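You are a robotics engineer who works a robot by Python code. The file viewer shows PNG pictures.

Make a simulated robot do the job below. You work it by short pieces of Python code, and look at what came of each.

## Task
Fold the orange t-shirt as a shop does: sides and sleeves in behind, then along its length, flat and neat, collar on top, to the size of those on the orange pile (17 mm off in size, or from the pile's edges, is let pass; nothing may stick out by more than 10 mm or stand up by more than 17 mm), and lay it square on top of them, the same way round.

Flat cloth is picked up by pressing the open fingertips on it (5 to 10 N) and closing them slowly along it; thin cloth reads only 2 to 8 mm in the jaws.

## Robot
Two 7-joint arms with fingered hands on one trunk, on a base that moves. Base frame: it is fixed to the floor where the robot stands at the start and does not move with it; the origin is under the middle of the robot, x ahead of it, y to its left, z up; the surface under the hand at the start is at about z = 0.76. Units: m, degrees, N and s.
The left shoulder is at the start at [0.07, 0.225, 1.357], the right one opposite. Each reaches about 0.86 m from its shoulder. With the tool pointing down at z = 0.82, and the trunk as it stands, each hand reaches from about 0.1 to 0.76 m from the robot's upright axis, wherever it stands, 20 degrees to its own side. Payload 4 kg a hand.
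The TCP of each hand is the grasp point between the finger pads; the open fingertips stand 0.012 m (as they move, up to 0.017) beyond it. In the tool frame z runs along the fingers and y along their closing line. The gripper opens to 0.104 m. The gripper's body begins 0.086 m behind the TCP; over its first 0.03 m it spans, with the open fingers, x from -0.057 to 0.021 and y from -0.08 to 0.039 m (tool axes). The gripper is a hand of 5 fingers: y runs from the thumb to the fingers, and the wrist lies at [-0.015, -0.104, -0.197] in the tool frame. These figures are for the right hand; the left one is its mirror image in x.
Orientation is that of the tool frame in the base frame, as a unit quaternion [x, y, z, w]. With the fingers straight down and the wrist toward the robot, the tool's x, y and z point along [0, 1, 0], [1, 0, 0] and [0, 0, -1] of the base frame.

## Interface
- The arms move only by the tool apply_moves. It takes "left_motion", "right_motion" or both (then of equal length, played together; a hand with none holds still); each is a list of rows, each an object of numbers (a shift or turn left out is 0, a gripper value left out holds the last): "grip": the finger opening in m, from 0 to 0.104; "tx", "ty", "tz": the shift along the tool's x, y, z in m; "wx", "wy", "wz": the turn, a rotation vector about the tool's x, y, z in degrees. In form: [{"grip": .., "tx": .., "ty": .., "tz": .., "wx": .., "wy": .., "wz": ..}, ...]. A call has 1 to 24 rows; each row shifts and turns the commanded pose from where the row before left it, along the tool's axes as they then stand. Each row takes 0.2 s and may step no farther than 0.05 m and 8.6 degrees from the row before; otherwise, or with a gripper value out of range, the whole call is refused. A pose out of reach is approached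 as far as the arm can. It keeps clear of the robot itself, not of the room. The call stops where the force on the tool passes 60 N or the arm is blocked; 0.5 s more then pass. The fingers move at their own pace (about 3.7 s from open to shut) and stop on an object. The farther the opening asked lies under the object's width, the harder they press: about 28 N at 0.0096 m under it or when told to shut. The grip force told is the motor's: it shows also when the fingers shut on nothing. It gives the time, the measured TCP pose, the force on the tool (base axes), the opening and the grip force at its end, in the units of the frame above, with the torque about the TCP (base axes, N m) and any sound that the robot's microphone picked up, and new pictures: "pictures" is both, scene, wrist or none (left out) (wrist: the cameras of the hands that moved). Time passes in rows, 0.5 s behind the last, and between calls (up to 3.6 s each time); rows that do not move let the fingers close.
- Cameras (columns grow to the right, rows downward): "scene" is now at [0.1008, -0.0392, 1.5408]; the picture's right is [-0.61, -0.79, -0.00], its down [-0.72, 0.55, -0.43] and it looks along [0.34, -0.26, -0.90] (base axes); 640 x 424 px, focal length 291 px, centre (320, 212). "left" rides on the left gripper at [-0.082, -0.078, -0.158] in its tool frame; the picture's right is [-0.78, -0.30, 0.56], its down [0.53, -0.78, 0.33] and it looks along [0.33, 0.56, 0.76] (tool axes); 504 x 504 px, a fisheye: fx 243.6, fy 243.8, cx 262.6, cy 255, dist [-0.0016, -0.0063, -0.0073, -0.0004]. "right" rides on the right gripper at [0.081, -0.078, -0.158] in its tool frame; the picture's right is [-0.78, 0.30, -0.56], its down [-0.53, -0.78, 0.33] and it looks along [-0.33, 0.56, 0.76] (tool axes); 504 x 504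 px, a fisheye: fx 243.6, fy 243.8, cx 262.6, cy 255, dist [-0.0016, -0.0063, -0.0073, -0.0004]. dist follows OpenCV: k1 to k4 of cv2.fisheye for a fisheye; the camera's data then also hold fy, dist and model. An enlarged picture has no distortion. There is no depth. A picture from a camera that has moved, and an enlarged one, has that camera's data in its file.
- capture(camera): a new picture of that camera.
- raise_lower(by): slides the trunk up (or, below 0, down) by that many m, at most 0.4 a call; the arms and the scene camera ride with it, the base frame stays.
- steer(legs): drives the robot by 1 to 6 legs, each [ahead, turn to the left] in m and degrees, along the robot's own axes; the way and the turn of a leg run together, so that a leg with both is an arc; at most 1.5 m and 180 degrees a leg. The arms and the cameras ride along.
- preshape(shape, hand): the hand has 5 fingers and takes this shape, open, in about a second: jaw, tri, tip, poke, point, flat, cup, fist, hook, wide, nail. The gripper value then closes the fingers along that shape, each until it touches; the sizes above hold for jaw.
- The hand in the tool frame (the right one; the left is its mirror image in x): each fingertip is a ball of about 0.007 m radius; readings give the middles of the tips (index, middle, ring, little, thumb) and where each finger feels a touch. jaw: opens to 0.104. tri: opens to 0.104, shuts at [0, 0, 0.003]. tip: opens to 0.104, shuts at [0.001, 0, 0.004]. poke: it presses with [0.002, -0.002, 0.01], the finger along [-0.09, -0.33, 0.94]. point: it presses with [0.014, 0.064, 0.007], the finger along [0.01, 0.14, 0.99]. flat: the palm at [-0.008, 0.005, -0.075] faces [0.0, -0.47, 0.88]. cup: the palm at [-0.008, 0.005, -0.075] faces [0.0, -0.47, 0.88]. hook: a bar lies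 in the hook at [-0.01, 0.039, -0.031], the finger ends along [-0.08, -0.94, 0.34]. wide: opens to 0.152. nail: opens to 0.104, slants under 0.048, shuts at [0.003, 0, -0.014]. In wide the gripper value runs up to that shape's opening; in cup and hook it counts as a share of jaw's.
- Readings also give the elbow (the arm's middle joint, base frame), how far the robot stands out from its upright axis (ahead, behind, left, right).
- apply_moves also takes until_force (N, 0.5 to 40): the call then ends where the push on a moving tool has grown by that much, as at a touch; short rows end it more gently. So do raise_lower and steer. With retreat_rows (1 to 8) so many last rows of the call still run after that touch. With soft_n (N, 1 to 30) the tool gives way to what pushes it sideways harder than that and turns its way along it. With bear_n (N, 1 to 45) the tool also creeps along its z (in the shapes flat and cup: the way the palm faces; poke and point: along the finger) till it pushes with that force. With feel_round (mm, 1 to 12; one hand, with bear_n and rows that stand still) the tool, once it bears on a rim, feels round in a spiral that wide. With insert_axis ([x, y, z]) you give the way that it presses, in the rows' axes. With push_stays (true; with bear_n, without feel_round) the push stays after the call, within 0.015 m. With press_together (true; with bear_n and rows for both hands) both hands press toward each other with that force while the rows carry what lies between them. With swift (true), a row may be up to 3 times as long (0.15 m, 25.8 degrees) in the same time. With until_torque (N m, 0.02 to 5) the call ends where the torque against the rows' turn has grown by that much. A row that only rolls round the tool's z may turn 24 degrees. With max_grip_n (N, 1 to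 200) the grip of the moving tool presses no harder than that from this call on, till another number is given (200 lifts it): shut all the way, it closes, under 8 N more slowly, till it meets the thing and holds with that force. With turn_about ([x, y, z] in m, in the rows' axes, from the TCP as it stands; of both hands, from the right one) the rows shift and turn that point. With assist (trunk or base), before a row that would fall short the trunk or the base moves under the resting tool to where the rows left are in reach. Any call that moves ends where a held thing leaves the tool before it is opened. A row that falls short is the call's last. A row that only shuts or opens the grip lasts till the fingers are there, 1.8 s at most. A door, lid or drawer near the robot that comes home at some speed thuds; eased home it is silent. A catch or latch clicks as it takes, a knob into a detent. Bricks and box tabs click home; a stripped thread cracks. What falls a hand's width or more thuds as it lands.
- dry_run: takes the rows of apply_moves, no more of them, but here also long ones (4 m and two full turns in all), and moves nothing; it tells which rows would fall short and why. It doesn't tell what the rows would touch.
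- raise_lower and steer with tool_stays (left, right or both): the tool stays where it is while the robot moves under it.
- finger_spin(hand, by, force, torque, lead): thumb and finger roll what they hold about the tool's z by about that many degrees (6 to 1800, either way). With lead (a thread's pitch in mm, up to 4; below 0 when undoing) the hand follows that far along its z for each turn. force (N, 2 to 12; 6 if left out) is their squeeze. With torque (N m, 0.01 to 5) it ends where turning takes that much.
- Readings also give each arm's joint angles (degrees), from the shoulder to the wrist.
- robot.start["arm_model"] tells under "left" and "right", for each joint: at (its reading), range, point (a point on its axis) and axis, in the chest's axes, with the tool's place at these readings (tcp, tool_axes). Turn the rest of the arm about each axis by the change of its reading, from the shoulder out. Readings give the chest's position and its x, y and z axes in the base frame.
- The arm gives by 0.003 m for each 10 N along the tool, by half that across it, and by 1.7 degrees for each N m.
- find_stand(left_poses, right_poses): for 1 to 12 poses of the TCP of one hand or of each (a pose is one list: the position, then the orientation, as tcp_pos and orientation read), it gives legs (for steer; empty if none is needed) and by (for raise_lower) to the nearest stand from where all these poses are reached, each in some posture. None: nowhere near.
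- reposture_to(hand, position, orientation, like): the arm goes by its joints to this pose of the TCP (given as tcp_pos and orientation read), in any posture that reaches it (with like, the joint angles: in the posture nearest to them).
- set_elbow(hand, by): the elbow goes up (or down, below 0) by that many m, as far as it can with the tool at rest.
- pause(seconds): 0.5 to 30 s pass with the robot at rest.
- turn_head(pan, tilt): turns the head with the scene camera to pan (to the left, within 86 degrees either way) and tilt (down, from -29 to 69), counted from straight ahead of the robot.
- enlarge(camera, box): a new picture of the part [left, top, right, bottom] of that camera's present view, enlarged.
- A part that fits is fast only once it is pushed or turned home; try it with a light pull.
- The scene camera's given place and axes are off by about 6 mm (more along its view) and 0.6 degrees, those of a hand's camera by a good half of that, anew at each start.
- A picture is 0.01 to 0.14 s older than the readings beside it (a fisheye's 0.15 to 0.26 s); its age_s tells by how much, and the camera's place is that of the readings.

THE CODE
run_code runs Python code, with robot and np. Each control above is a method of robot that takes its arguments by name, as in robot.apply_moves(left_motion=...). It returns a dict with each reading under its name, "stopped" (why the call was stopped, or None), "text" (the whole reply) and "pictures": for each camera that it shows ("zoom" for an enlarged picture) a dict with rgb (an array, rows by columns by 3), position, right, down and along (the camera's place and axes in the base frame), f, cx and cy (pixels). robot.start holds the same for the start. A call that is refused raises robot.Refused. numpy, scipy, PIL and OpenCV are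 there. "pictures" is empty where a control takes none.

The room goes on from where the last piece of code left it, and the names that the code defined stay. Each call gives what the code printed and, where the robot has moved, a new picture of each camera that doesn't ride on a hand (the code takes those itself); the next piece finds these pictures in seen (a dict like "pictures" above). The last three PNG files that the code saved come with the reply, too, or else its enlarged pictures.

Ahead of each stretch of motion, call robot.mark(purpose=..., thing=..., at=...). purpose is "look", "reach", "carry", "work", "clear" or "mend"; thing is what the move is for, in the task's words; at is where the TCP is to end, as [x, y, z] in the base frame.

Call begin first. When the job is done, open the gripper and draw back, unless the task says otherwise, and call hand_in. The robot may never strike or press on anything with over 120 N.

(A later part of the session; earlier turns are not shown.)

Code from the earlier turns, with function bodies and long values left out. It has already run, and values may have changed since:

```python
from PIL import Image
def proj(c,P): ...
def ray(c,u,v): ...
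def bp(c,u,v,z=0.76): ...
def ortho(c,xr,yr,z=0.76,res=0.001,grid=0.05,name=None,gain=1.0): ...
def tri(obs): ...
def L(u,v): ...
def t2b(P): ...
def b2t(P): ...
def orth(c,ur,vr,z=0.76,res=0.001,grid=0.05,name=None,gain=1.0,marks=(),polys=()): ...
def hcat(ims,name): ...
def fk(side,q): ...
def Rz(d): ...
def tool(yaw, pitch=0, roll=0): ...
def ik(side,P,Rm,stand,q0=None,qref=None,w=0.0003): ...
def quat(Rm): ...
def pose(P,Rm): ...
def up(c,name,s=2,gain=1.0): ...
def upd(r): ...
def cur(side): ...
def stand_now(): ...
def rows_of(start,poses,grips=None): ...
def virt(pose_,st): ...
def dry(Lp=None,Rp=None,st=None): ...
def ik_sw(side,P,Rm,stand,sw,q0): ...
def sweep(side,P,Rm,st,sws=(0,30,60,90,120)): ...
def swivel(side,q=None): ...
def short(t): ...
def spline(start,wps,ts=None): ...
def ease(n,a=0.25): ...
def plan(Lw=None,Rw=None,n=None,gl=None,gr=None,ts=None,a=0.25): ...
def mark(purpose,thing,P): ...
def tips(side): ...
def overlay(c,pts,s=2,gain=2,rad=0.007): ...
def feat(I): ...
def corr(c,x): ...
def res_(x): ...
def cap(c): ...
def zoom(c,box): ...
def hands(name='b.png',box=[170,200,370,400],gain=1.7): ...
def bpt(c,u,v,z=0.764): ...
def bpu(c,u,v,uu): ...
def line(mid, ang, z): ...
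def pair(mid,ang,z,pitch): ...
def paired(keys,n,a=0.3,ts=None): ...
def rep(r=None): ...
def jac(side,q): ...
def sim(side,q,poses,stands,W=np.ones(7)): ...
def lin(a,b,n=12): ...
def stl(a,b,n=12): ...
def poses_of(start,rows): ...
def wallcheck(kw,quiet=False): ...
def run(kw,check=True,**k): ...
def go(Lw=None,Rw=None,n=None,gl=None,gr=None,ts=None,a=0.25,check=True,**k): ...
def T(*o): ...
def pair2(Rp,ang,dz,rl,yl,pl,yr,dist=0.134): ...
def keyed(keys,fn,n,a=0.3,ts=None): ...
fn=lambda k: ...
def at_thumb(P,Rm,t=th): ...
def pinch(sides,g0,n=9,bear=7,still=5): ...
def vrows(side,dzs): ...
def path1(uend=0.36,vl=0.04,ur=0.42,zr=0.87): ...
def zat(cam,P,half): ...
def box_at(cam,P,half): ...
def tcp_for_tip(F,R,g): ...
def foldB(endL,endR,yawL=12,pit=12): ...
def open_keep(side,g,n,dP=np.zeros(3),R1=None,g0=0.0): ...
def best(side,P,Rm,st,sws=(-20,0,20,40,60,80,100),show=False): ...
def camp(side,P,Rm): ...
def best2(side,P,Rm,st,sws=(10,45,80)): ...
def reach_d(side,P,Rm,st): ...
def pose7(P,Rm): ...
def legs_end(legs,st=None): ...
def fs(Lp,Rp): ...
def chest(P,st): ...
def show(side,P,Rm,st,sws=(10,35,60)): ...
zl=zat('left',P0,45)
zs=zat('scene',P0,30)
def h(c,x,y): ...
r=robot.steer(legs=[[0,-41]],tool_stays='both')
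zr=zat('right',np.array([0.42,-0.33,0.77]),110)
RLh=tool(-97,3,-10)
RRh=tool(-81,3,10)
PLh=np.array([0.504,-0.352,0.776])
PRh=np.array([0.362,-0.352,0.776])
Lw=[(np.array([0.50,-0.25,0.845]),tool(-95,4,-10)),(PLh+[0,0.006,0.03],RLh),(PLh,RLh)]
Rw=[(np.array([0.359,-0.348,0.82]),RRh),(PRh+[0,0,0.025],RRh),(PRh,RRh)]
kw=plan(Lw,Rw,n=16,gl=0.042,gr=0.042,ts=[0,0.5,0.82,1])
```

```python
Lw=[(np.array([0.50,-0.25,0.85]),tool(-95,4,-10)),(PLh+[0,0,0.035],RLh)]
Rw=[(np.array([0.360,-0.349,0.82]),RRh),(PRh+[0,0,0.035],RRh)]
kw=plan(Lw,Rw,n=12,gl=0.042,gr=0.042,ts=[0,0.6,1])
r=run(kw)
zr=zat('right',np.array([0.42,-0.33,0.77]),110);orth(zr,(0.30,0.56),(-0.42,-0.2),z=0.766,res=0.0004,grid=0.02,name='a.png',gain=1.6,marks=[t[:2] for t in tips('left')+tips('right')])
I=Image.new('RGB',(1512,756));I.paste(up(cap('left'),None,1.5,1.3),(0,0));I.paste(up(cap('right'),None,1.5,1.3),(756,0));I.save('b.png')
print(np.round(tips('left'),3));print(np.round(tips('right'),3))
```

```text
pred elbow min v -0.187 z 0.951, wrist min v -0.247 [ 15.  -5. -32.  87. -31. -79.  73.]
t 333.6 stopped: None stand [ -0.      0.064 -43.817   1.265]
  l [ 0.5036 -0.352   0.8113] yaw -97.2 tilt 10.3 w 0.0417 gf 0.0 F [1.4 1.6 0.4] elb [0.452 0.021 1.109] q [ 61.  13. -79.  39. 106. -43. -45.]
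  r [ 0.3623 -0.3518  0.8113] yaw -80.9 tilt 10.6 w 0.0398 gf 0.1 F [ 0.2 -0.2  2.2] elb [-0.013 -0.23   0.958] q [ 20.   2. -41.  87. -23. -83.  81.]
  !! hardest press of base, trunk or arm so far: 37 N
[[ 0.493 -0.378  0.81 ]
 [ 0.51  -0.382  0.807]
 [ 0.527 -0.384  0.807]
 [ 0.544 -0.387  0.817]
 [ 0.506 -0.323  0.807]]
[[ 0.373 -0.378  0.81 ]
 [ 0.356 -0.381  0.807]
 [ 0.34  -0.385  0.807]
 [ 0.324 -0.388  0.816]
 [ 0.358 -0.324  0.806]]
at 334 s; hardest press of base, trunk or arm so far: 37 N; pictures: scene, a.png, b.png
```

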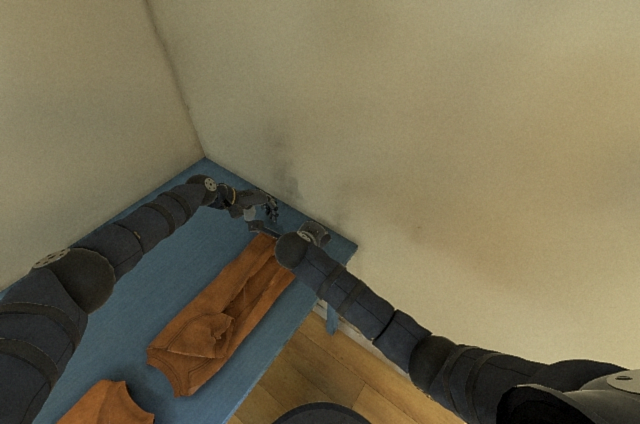

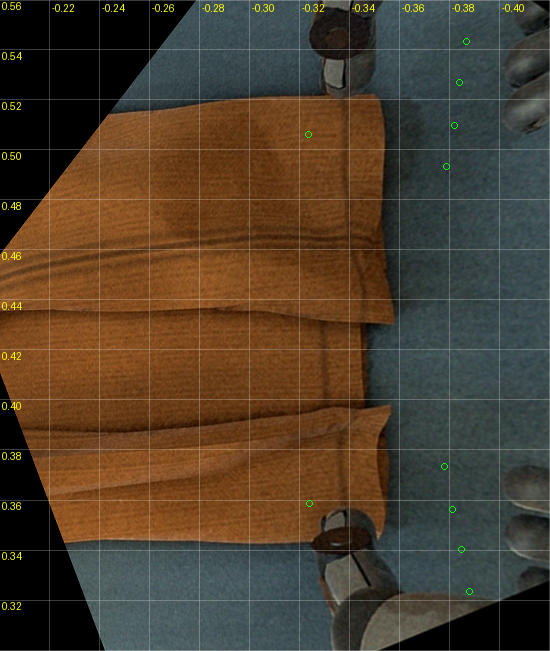

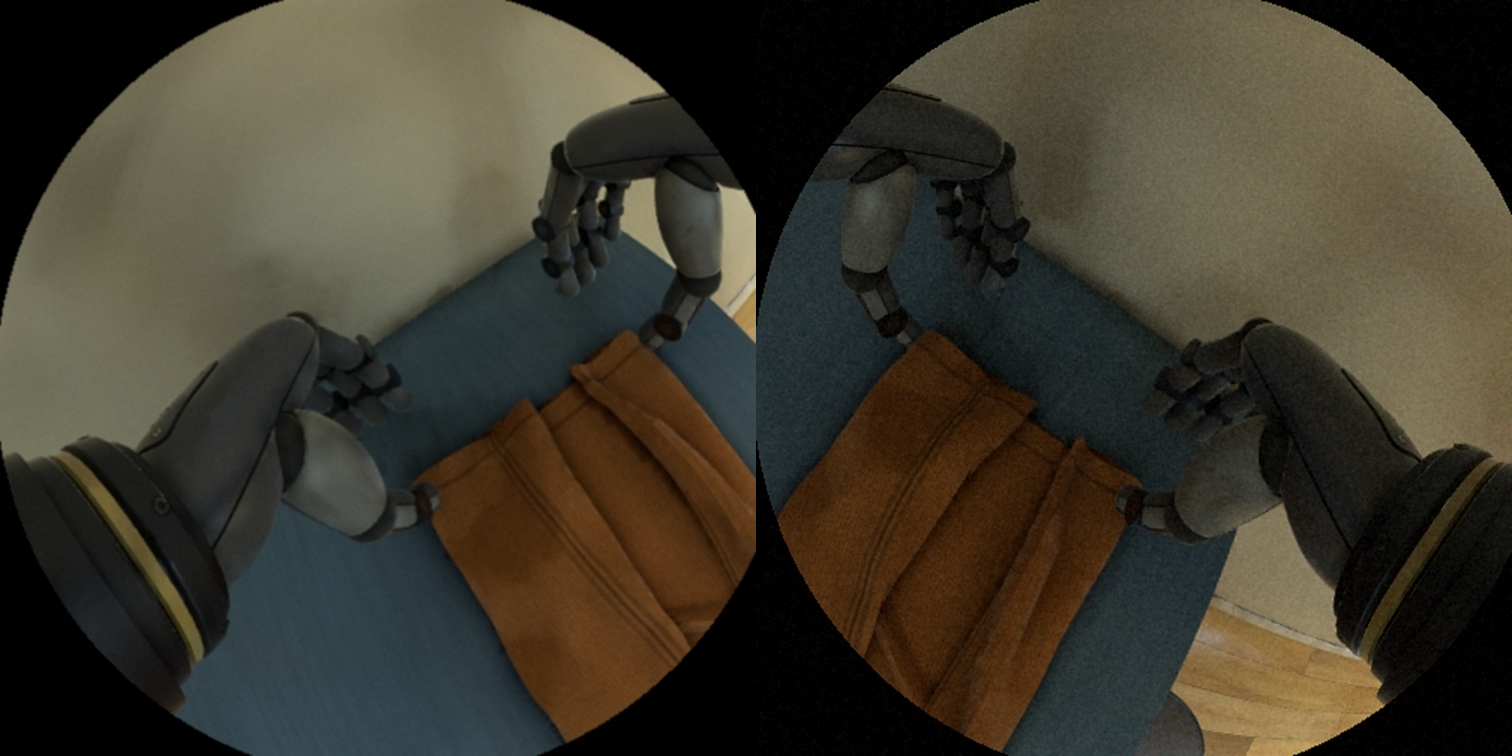

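```python
zl=zat('left',np.array([0.43,-0.33,0.77]),110);orth(zl,(0.30,0.56),(-0.42,-0.2),z=0.766,res=0.0004,grid=0.02,name='a.png',gain=1.4,marks=[t[:2] for t in tips('left')+tips('right')])
```

```text
at 334 s; hardest press of base, trunk or arm so far: 37 N; pictures: a.png
```

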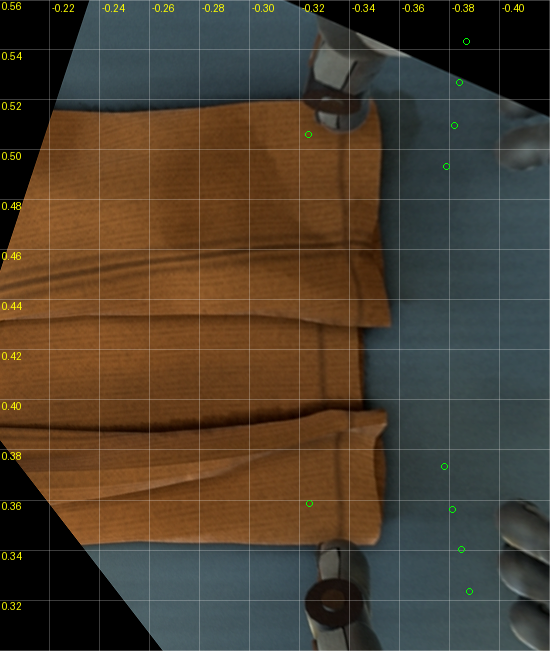

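```python
mark('reach','hem corners of the orange t-shirt',PLh)
r=robot.raise_lower(by=-0.034);rep(r)
r=pinch(['left','right'],0.042)
I=Image.new('RGB',(1512,756));I.paste(up(zat('right',cur('left')[0],60),None,1.5,1.6),(0,0));I.paste(up(zat('left',cur('right')[0],60),None,1.5,1.4),(756,0));I.save('a.png')
I=Image.new('RGB',(1512,756));I.paste(up(cap('left'),None,1.5,1.3),(0,0));I.paste(up(cap('right'),None,1.5,1.3),(756,0));I.save('b.png')
```

```text
t 334.7 stopped: None stand [ -0.001   0.064 -43.824   1.231]
  l [ 0.5035 -0.3517  0.7774] yaw -97.2 tilt 10.3 w 0.0417 gf 0.1 F [1.3 0.3 2.6] elb [0.453 0.021 1.077] q [ 61.  14. -81.  39. 108. -42. -45.]
  r [ 0.3618 -0.3519  0.7776] yaw -80.9 tilt 10.6 w 0.0398 gf 0.0 F [-0.4 -0.7  0.5] elb [-0.013 -0.231  0.925] q [ 20.   2. -41.  87. -23. -83.  81.]
  !! hardest press of base, trunk or arm so far: 37 N
t 340.2 stopped: None stand [ -0.002   0.064 -43.83    1.231]
  l [ 0.5014 -0.3544  0.7726] yaw -97.4 tilt 10.0 w 0.0022 gf 27.8 F [-0.3 -0.5  7.9] elb [0.448 0.017 1.073] q [ 60.  12. -80.  37. 108. -42. -47.]
  r [ 0.3637 -0.3537  0.7727] yaw -80.7 tilt 10.8 w 0.0025 gf 27.9 F [ 0.2 -1.7  6.8] elb [-0.012 -0.231  0.925] q [ 20.   1. -41.  86. -24. -82.  81.]
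  !! hardest press of base, trunk or arm so far: 37 N
   left [[-0.0105, 0.0076, 0.0041], [0.0108, 0.0051, 0.0013], [0.0282, 0.0036, 0.0001], [0.0421, 0.0058, -0.012], [-0.0011, 0.0038, -0.0017]]
   right [[0.0086, -0.0017, 0.0002], [-0.0109, 0.0091, 0.0034], [-0.0281, 0.0042, 0.0], [-0.0423, 0.0072, -0.0118], [0.0008, 0.0098, -0.0045]]
at 341 s; hardest press of base, trunk or arm so far: 37 N; pictures: scene, a.png, b.png
```

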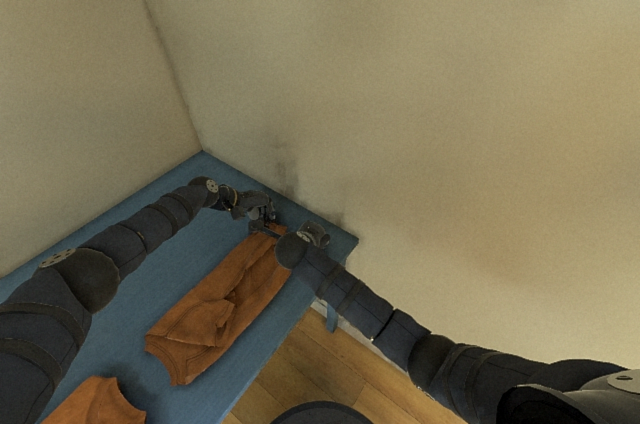

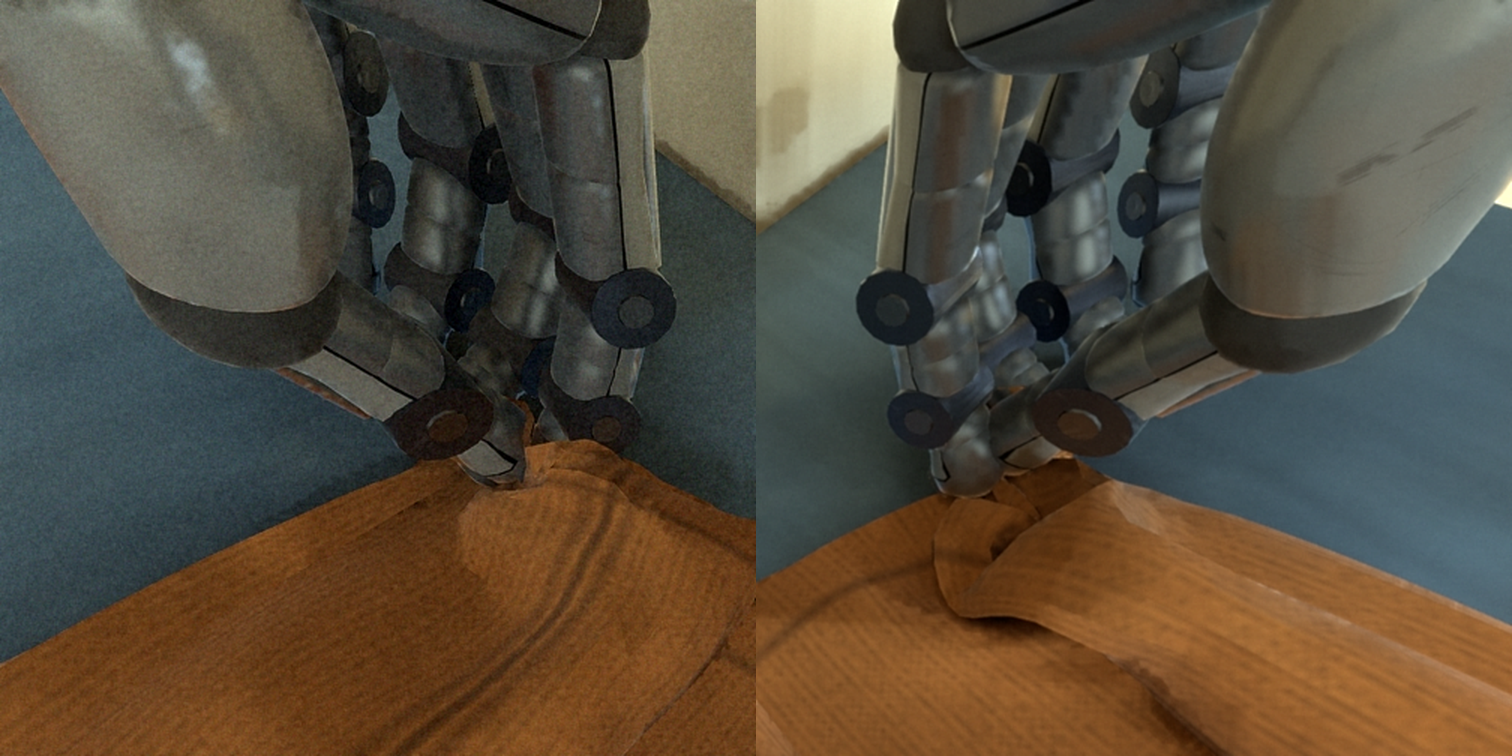

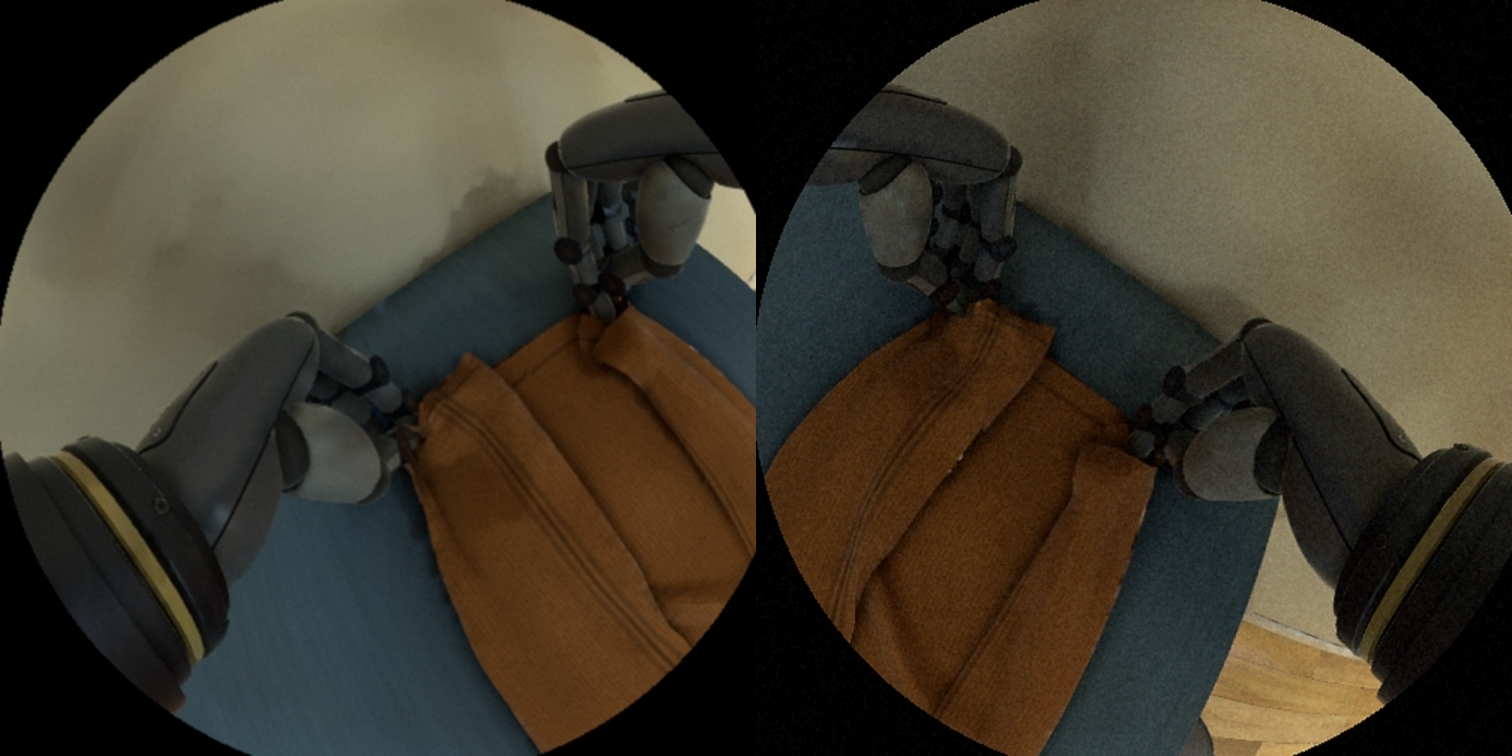

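```python
mark('work','hem of the orange t-shirt, folded up to the shoulders',np.array([0.50,0.0,0.79]))
r=robot.raise_lower(by=0.045);rep(r)
I=Image.new('RGB',(1512,756));I.paste(up(zat('right',cur('left')[0],70),None,1.5,1.6),(0,0));I.paste(up(zat('left',cur('right')[0],70),None,1.5,1.4),(756,0));I.save('a.png')
I=Image.new('RGB',(1512,756));I.paste(up(cap('left'),None,1.5,1.3),(0,0));I.paste(up(cap('right'),None,1.5,1.3),(756,0));I.save('b.png')
z=zoom('scene',[100,190,340,410]);orth(z,(0.28,0.6),(-0.42,0.15),z=0.77,res=0.0006,name='c.png',gain=1.2)
```

```text
t 342.3 stopped: None stand [ -0.      0.063 -43.817   1.276]
  l [ 0.5024 -0.3525  0.8124] yaw -97.2 tilt 10.3 w 0.0 gf 12.8 F [1.5 0.  2.2] elb [0.446 0.017 1.117] q [ 60.  12. -80.  37. 108. -42. -48.]
  r [ 0.3637 -0.3518  0.8139] yaw -80.7 tilt 10.5 w 0.0 gf 12.0 F [ 0.1 -0.2 -0.5] elb [-0.012 -0.23   0.97 ] q [ 20.   1. -41.  85. -24. -82.  82.]
  !! hardest press of base, trunk or arm so far: 37 N
at 342 s; hardest press of base, trunk or arm so far: 37 N; pictures: scene, a.png, b.png, c.png
```

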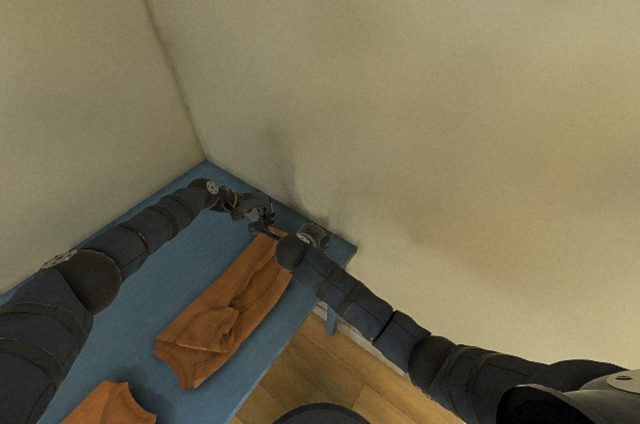

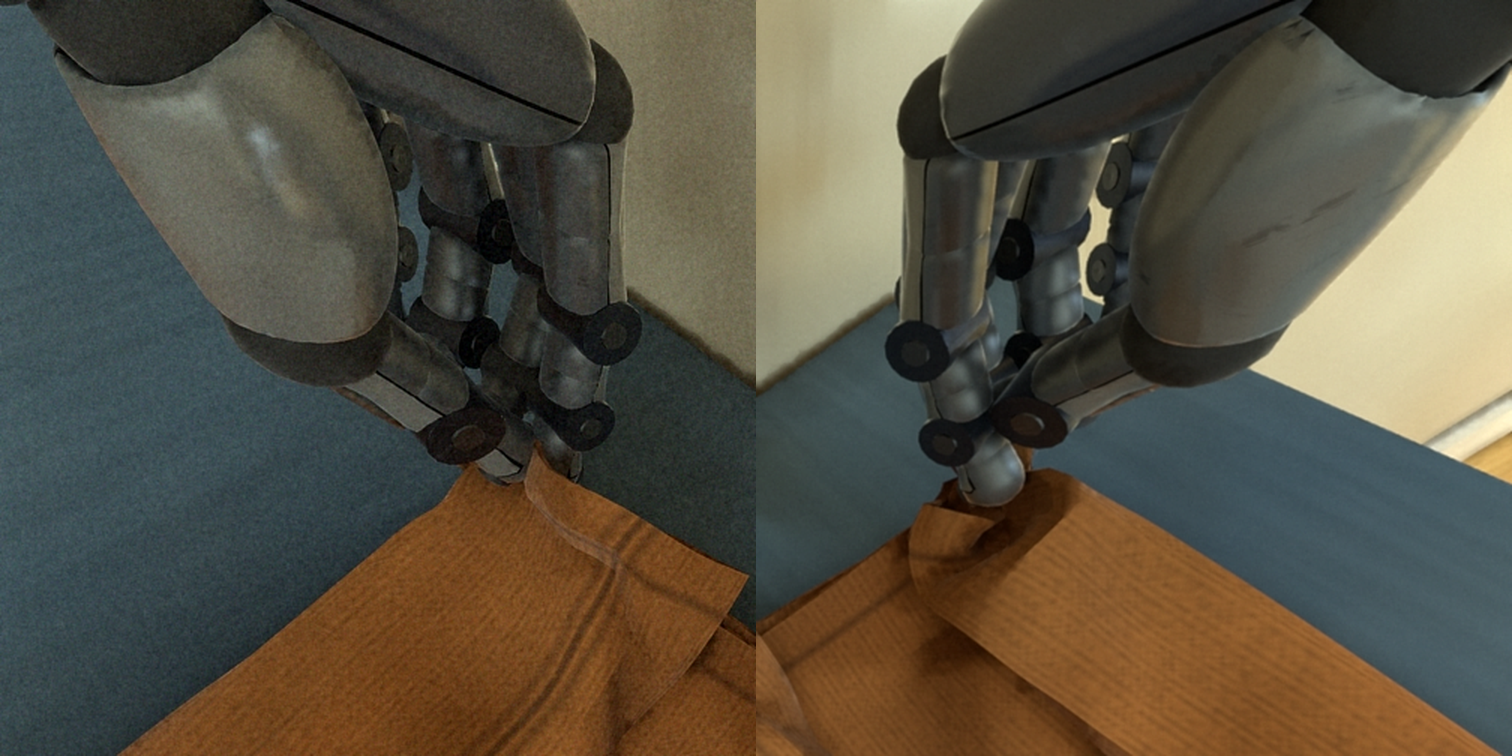

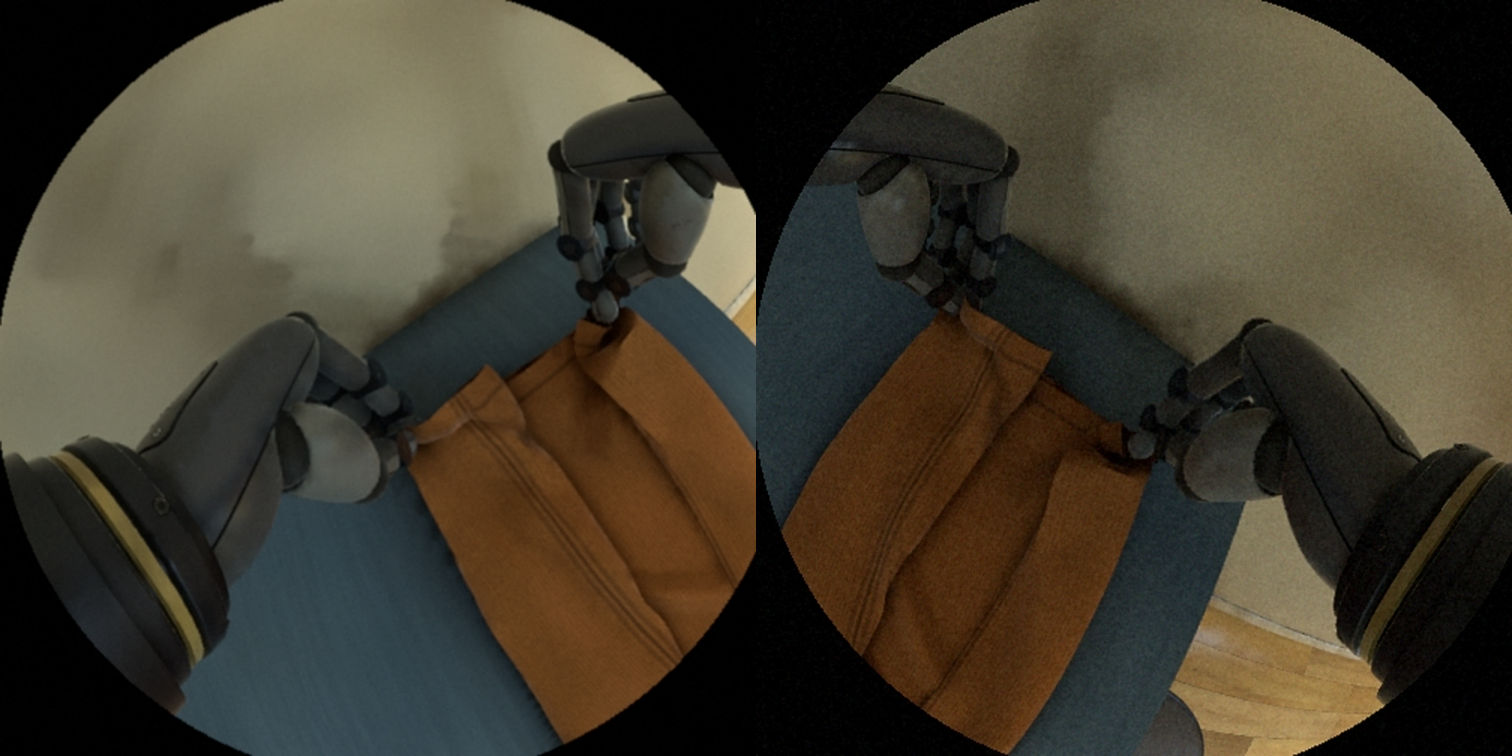

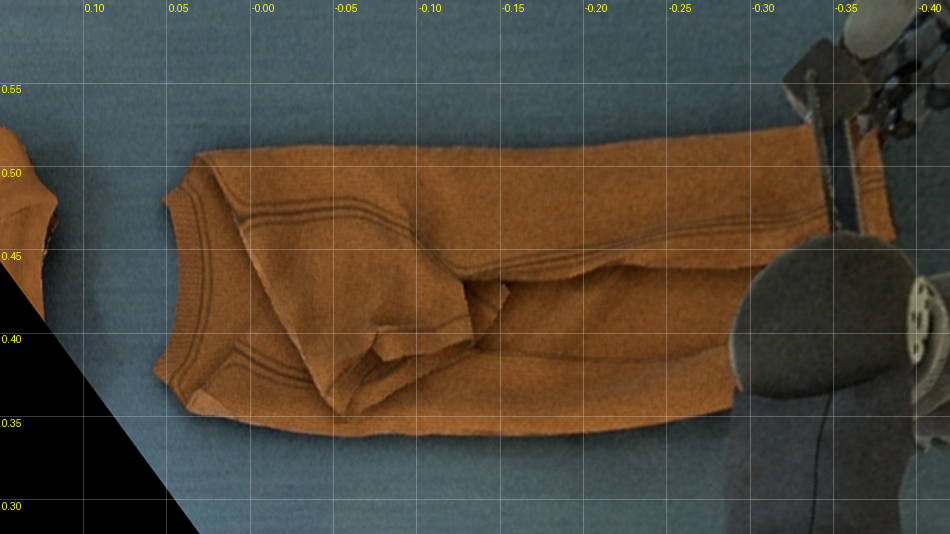

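```python
def camdist(kw):
    a=poses_of(cur('left'),kw['left_motion']);b=poses_of(cur('right'),kw['right_motion'])
    return np.round([np.linalg.norm(camp('left',*x)-camp('right',*y)) for x,y in zip(a,b)],3)
Lw=[(np.array([0.501,-0.32,0.865]),tool(-96,4,-9)),(np.array([0.500,-0.26,0.90]),tool(-94,5,-7)),(np.array([0.499,-0.19,0.905]),tool(-92,6,-5))]
Rw=[(np.array([0.361,-0.32,0.865]),tool(-77,2,10)),(np.array([0.359,-0.26,0.90]),tool(-71,1,11)),(np.array([0.357,-0.19,0.905]),tool(-64,0,12))]
kw=plan(Lw,Rw,n=12,gl=0.0,gr=0.0)
print(robot.dry_run(**kw)['text'][:300]);print(wallcheck(kw),camdist(kw))
```

```text
every row is in reach
left fingertips at the last pose, as now bent (base frame): [[0.395, -0.353, 0.902], [0.413, -0.356, 0.903], [0.429, -0.36, 0.902], [0.443, -0.367, 0.914], [0.403, -0.35, 0.906]]
right fingertips at the last pose, as now bent (base frame): [[0.277, -0.299, 0.906], [0.262, -0.30
  pred elbow min v -0.230 z 0.962, wrist min v -0.246 [ 15.  -4. -53. 108. -23. -97.  71.]
True [0.059 0.06  0.061 0.061 0.062 0.064 0.065 0.067 0.069 0.071 0.072 0.072]
at 342 s; hardest press of base, trunk or arm so far: 37 N; pictures: scene
```

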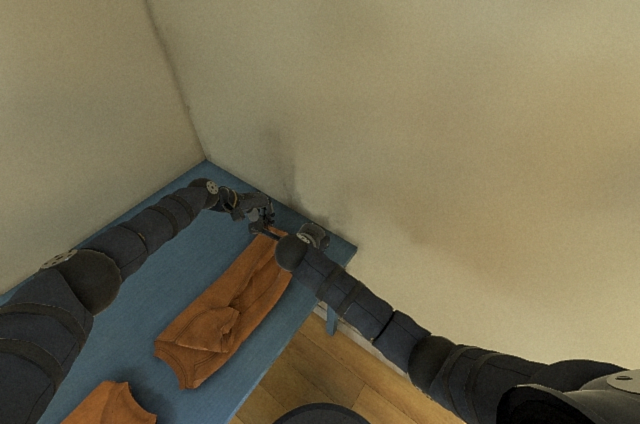

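```python
r=run(kw)
I=Image.new('RGB',(1512,756));I.paste(up(cap('left'),None,1.5,1.3),(0,0));I.paste(up(cap('right'),None,1.5,1.3),(756,0));I.save('b.png')
z=zoom('scene',[100,170,340,410]);up(z,'a.png',2,1.3)
print(swivel('left'),swivel('right'))
```

```text
pred elbow min v -0.230 z 0.962, wrist min v -0.246 [ 15.  -4. -53. 108. -23. -97.  71.]
t 345.1 stopped: None stand [ -0.001   0.064 -43.824   1.275]
  l [ 0.4984 -0.1891  0.9051] yaw -92.0 tilt 8.1 w 0.0 gf 12.8 F [0.7 1.2 0.6] elb [0.521 0.228 1.189] q [ 66.  54. -91.  98.  83. -29.  -7.]
  r [ 0.3575 -0.1909  0.9054] yaw -64.3 tilt 11.7 w 0.0 gf 12.8 F [-0.5 -1.7  0.3] elb [-0.004 -0.218  0.969] q [  20.   -0.  -58.  108.  -18. -100.   77.]
  !! hardest press of base, trunk or arm so far: 37 N
93.73042785913131 18.637819568903364
at 345 s; hardest press of base, trunk or arm so far: 37 N; pictures: scene, b.png, a.png
```

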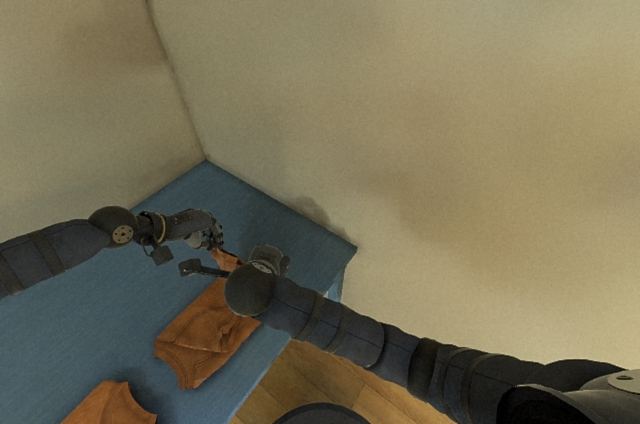

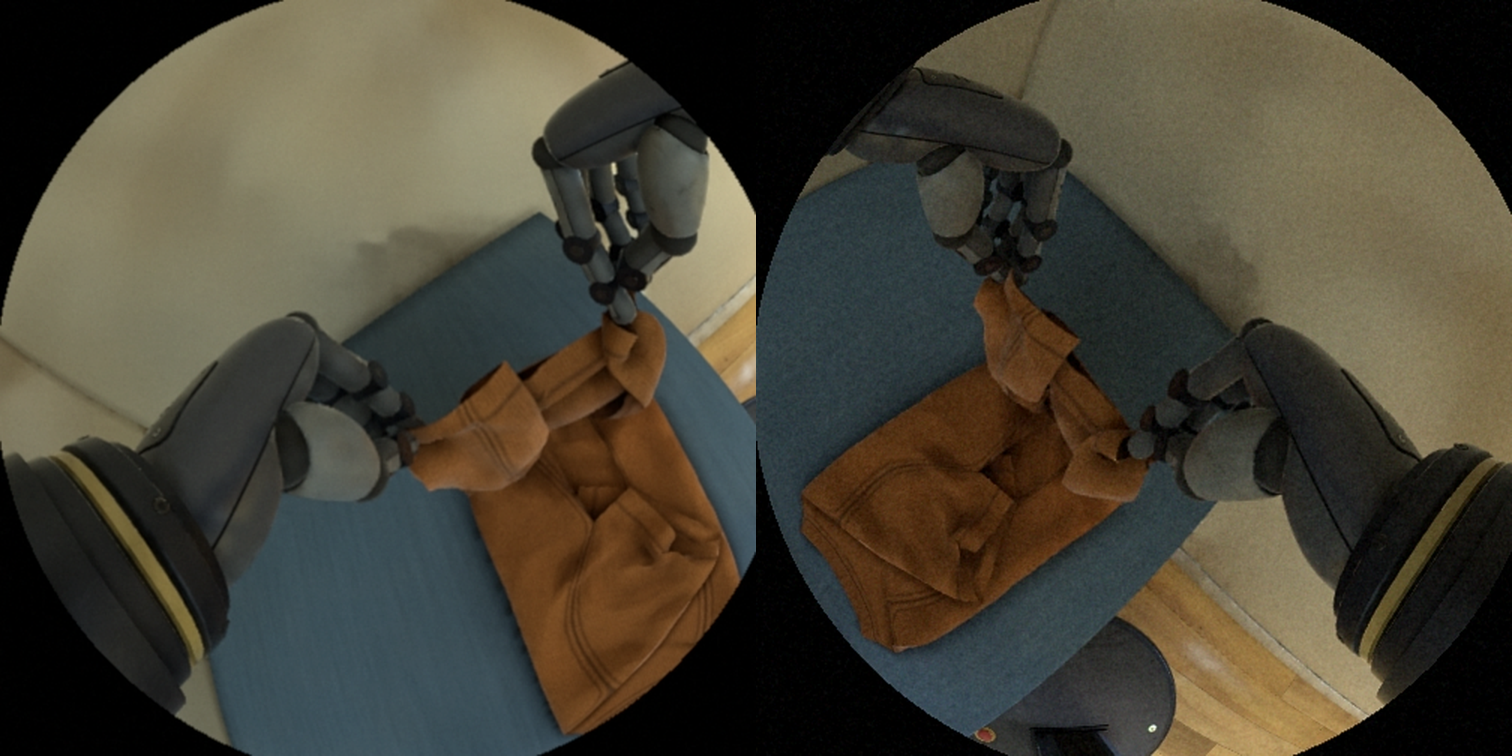

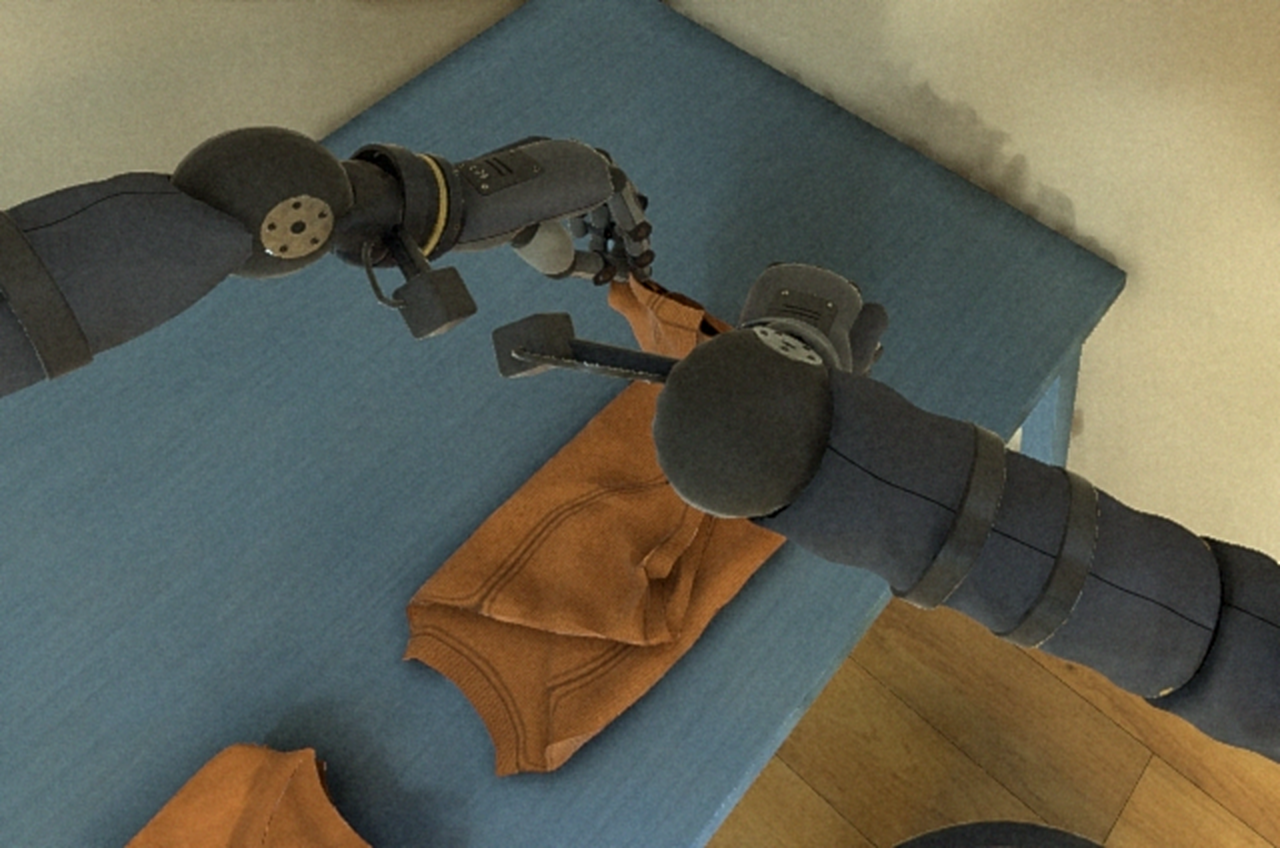

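```python
r=robot.steer(legs=[[0,26]],tool_stays='both');rep(r)
print(swivel('left'),swivel('right'))
c=cap('scene');up(c,'a.png',2)
z=zoom('scene',[200,150,450,370]);orth(z,(0.28,0.6),(-0.32,0.2),z=0.766,res=0.0006,name='b.png',gain=1.2)
zr=cap('right');orth(zr,(0.28,0.6),(-0.32,0.2),z=0.766,res=0.0006,name='c.png',gain=1.6)
```

```text
t 350.0 stopped: None stand [ -0.001   0.064 -18.335   1.276]
  l [ 0.4963 -0.1942  0.9051] yaw -92.5 tilt 8.0 w 0.0 gf 13.2 F [1.2 2.5 2.2] elb [0.441 0.218 1.153] q [ 68.  14. -88.  70.  95. -40. -28.]
  r [ 0.3552 -0.194   0.9058] yaw -64.6 tilt 11.8 w 0.0 gf 12.2 F [ 1.2 -0.1  0.3] elb [ 0.023 -0.272  0.963] q [   8.   18.  -42.  126.  -20. -108.   85.]
  !! hardest press of base, trunk or arm so far: 37 N
80.82037445394572 22.14128587619314
at 350 s; hardest press of base, trunk or arm so far: 37 N; pictures: scene, a.png, b.png, c.png
```

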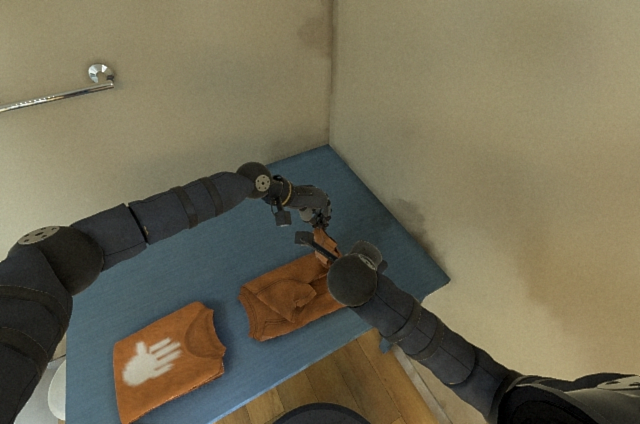

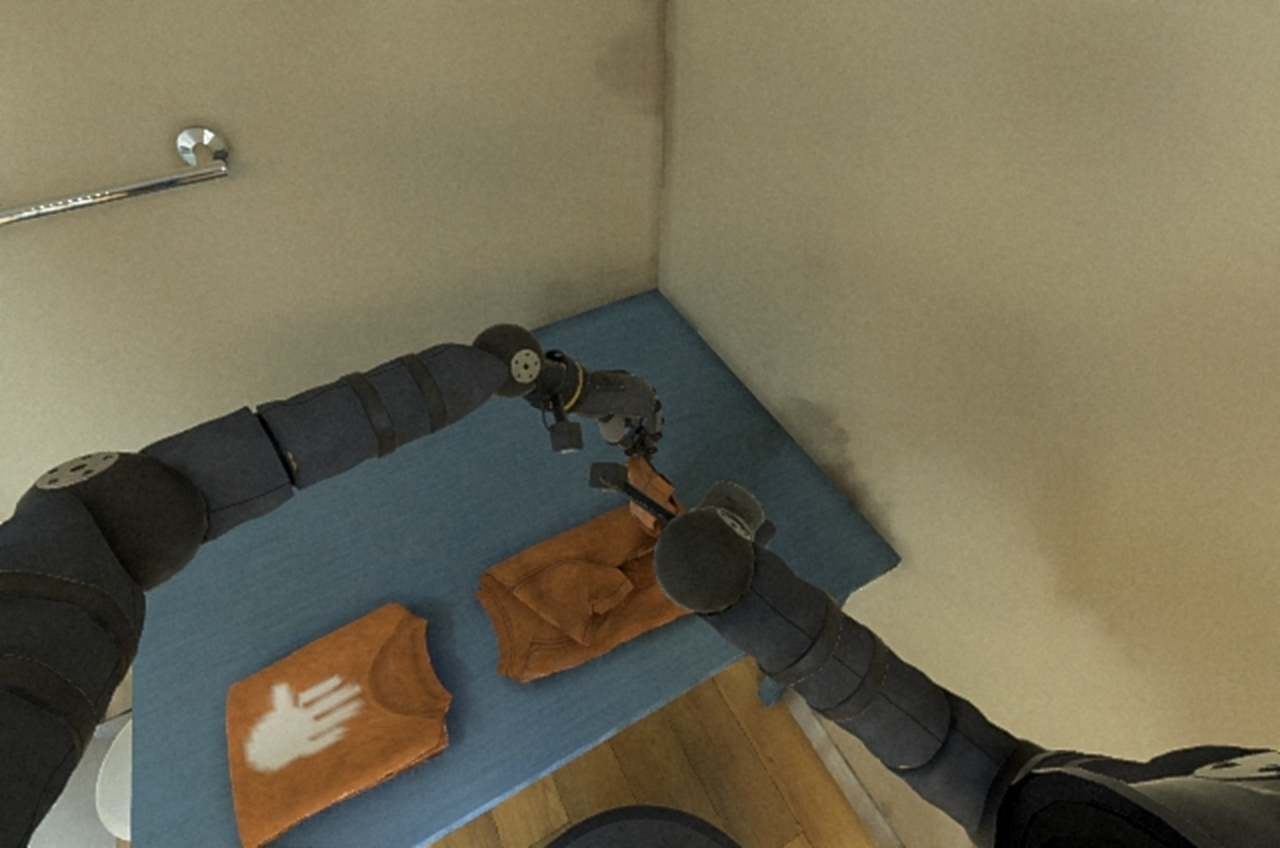

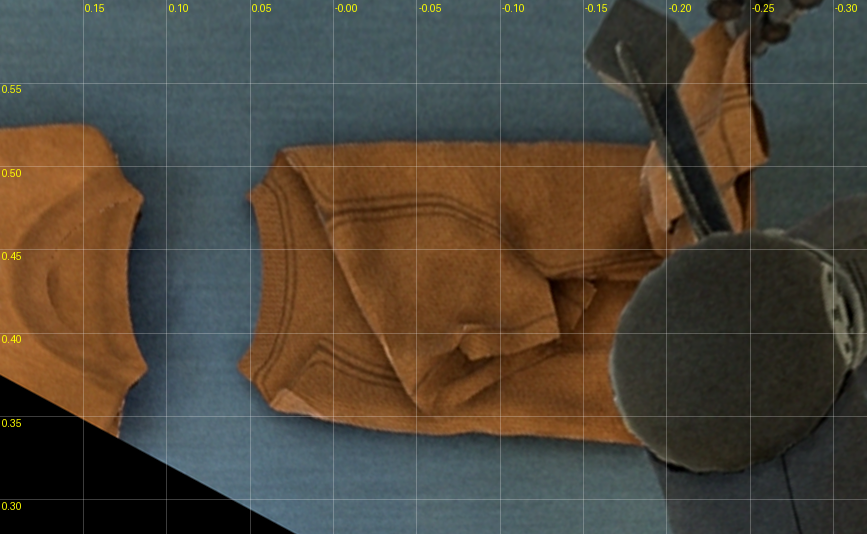

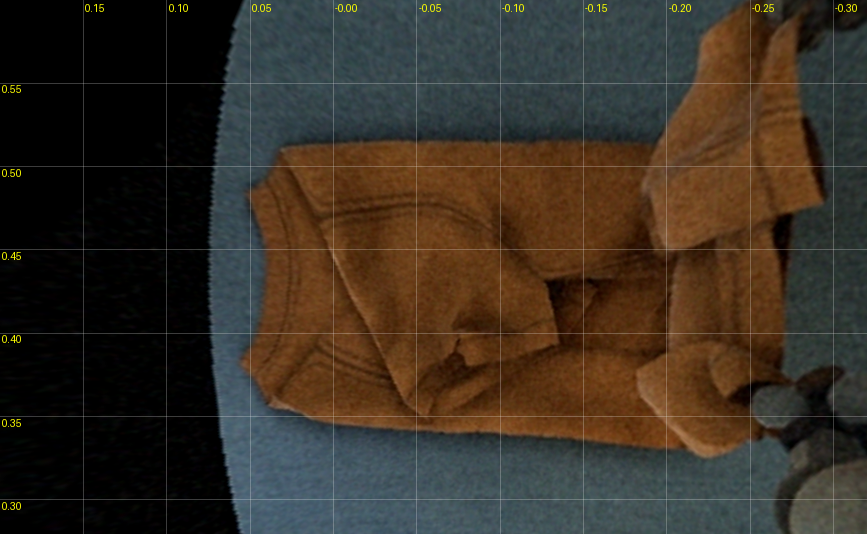

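```python
Lw=[(np.array([0.498,-0.12,0.892]),tool(-91,8,-4)),(np.array([0.500,-0.05,0.852]),tool(-90,12,-2)),(np.array([0.501,-0.01,0.812]),tool(-88,16,0)),(np.array([0.501,0.005,0.797]),tool(-88,18,0))]
Rw=[(np.array([0.358,-0.12,0.892]),tool(-60,0,13)),(np.array([0.360,-0.05,0.852]),tool(-57,0,14)),(np.array([0.361,-0.01,0.812]),tool(-55,0,14)),(np.array([0.362,0.005,0.797]),tool(-55,0,14))]
kw=plan(Lw,Rw,n=14,gl=0.0,gr=0.0)
print(robot.dry_run(**kw)['text'][:400]);print(wallcheck(kw),camdist(kw))
show('right',*Rw[-1],stand_now(),(0,20,45))
```

```text
every row is in reach
left fingertips at the last pose, as now bent (base frame): [[0.463, -0.172, 0.795], [0.482, -0.174, 0.796], [0.499, -0.176, 0.797], [0.514, -0.178, 0.81], [0.472, -0.167, 0.798]]
right fingertips at the last pose, as now bent (base frame): [[0.348, -0.117, 0.798], [0.334, -0.128, 0.791], [0.316, -0.126, 0.789], [0.3, -0.133, 0.798], [0.342, -0.13, 0.802]]
  pred elbow min v -0.271 z 0.948, wrist min v -0.121 [  5.   0. -64.  98. -34. -94. 101.]
True [0.071 0.072 0.073 0.075 0.076 0.078 0.08  0.081 0.082 0.082 0.083 0.084 0.086 0.086]
right [0.362 0.005 0.797] [ -0.     0.06 -18.33   1.28] d 0.450 wrist [0.25 0.05 0.98] in chest [ 0.24  0.07 -0.29]
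     0 [  1.  -2. -60.  98. -38. -91.  97.] e 0.000 [ 0.02 -0.15  0.95] [ 0.09 -0.2  -0.33] m 21
     20 [ 15.   4. -74.  98. -24. -99. 110.] e 0.000 [ 0.08 -0.2   0.96] [ 0.16 -0.23 -0.32] m 16
     45 [  33.    6.  -92.   98.   -5. -104.  130.] e 0.000 [ 0.16 -0.24  1.  ] [ 0.25 -0.24 -0.28] m 11
at 350 s; hardest press of base, trunk or arm so far: 37 N; pictures: scene
```

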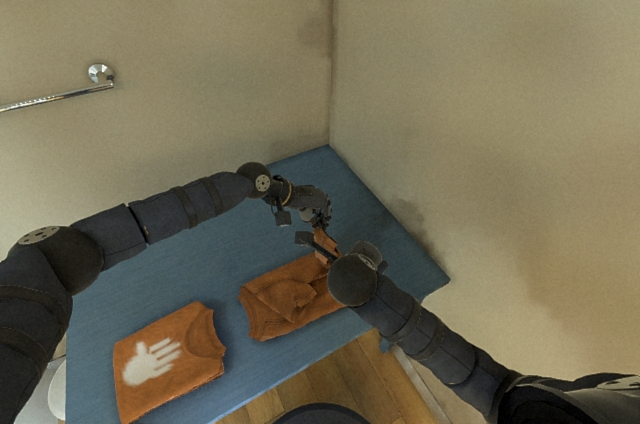

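```python
r=run(kw)
def views(ur=(0.28,0.58),vr=(-0.24,0.14),z=0.775,res=0.0005,box=[200,190,420,370],name='a.png',P0=None,half=130,marks=()):
    P0=np.array([np.mean(ur),np.mean(vr),z]) if P0 is None else P0
    cs=[zoom('scene',box),cap('left'),cap('right')]
    Is=[orth(c,ur,vr,z=z,res=res,grid=0.02,gain=g,marks=marks) for c,g in zip(cs,(1.2,1.3,1.6))]
    I=Image.new('RGB',(Is[0].width*2,Is[0].height));I.paste(Is[1],(0,0));I.paste(Is[2],(Is[0].width,0));I.save('b.png');Is[0].save(name)
    J=Image.new('RGB',(1512,756));J.paste(up(cs[1],None,1.5,1.3),(0,0));J.paste(up(cs[2],None,1.5,1.4),(756,0));J.save('c.png')
    return cs
cs=views(marks=[cur('left')[0],cur('right')[0]])
```

```text
pred elbow min v -0.271 z 0.948, wrist min v -0.121 [  5.   0. -64.  98. -34. -94. 101.]
t 353.3 stopped: None stand [ -0.001   0.064 -18.343   1.276]
  l [0.5014 0.0053 0.7971] yaw -88.2 tilt 18.1 w 0.0 gf 12.9 F [0.6 0.2 1.9] elb [0.359 0.404 1.082] q [ 39.  43. -73.  84. 112. -27. -70.]
  r [0.3623 0.005  0.7971] yaw -55.1 tilt 14.0 w 0.0 gf 12.7 F [ 0.2 -1.7  1.4] elb [ 0.035 -0.165  0.948] q [  5.  -0. -63.  98. -35. -94. 100.]
  !! hardest press of base, trunk or arm so far: 37 N
at 353 s; hardest press of base, trunk or arm so far: 37 N; pictures: scene, b.png, a.png, c.png
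```

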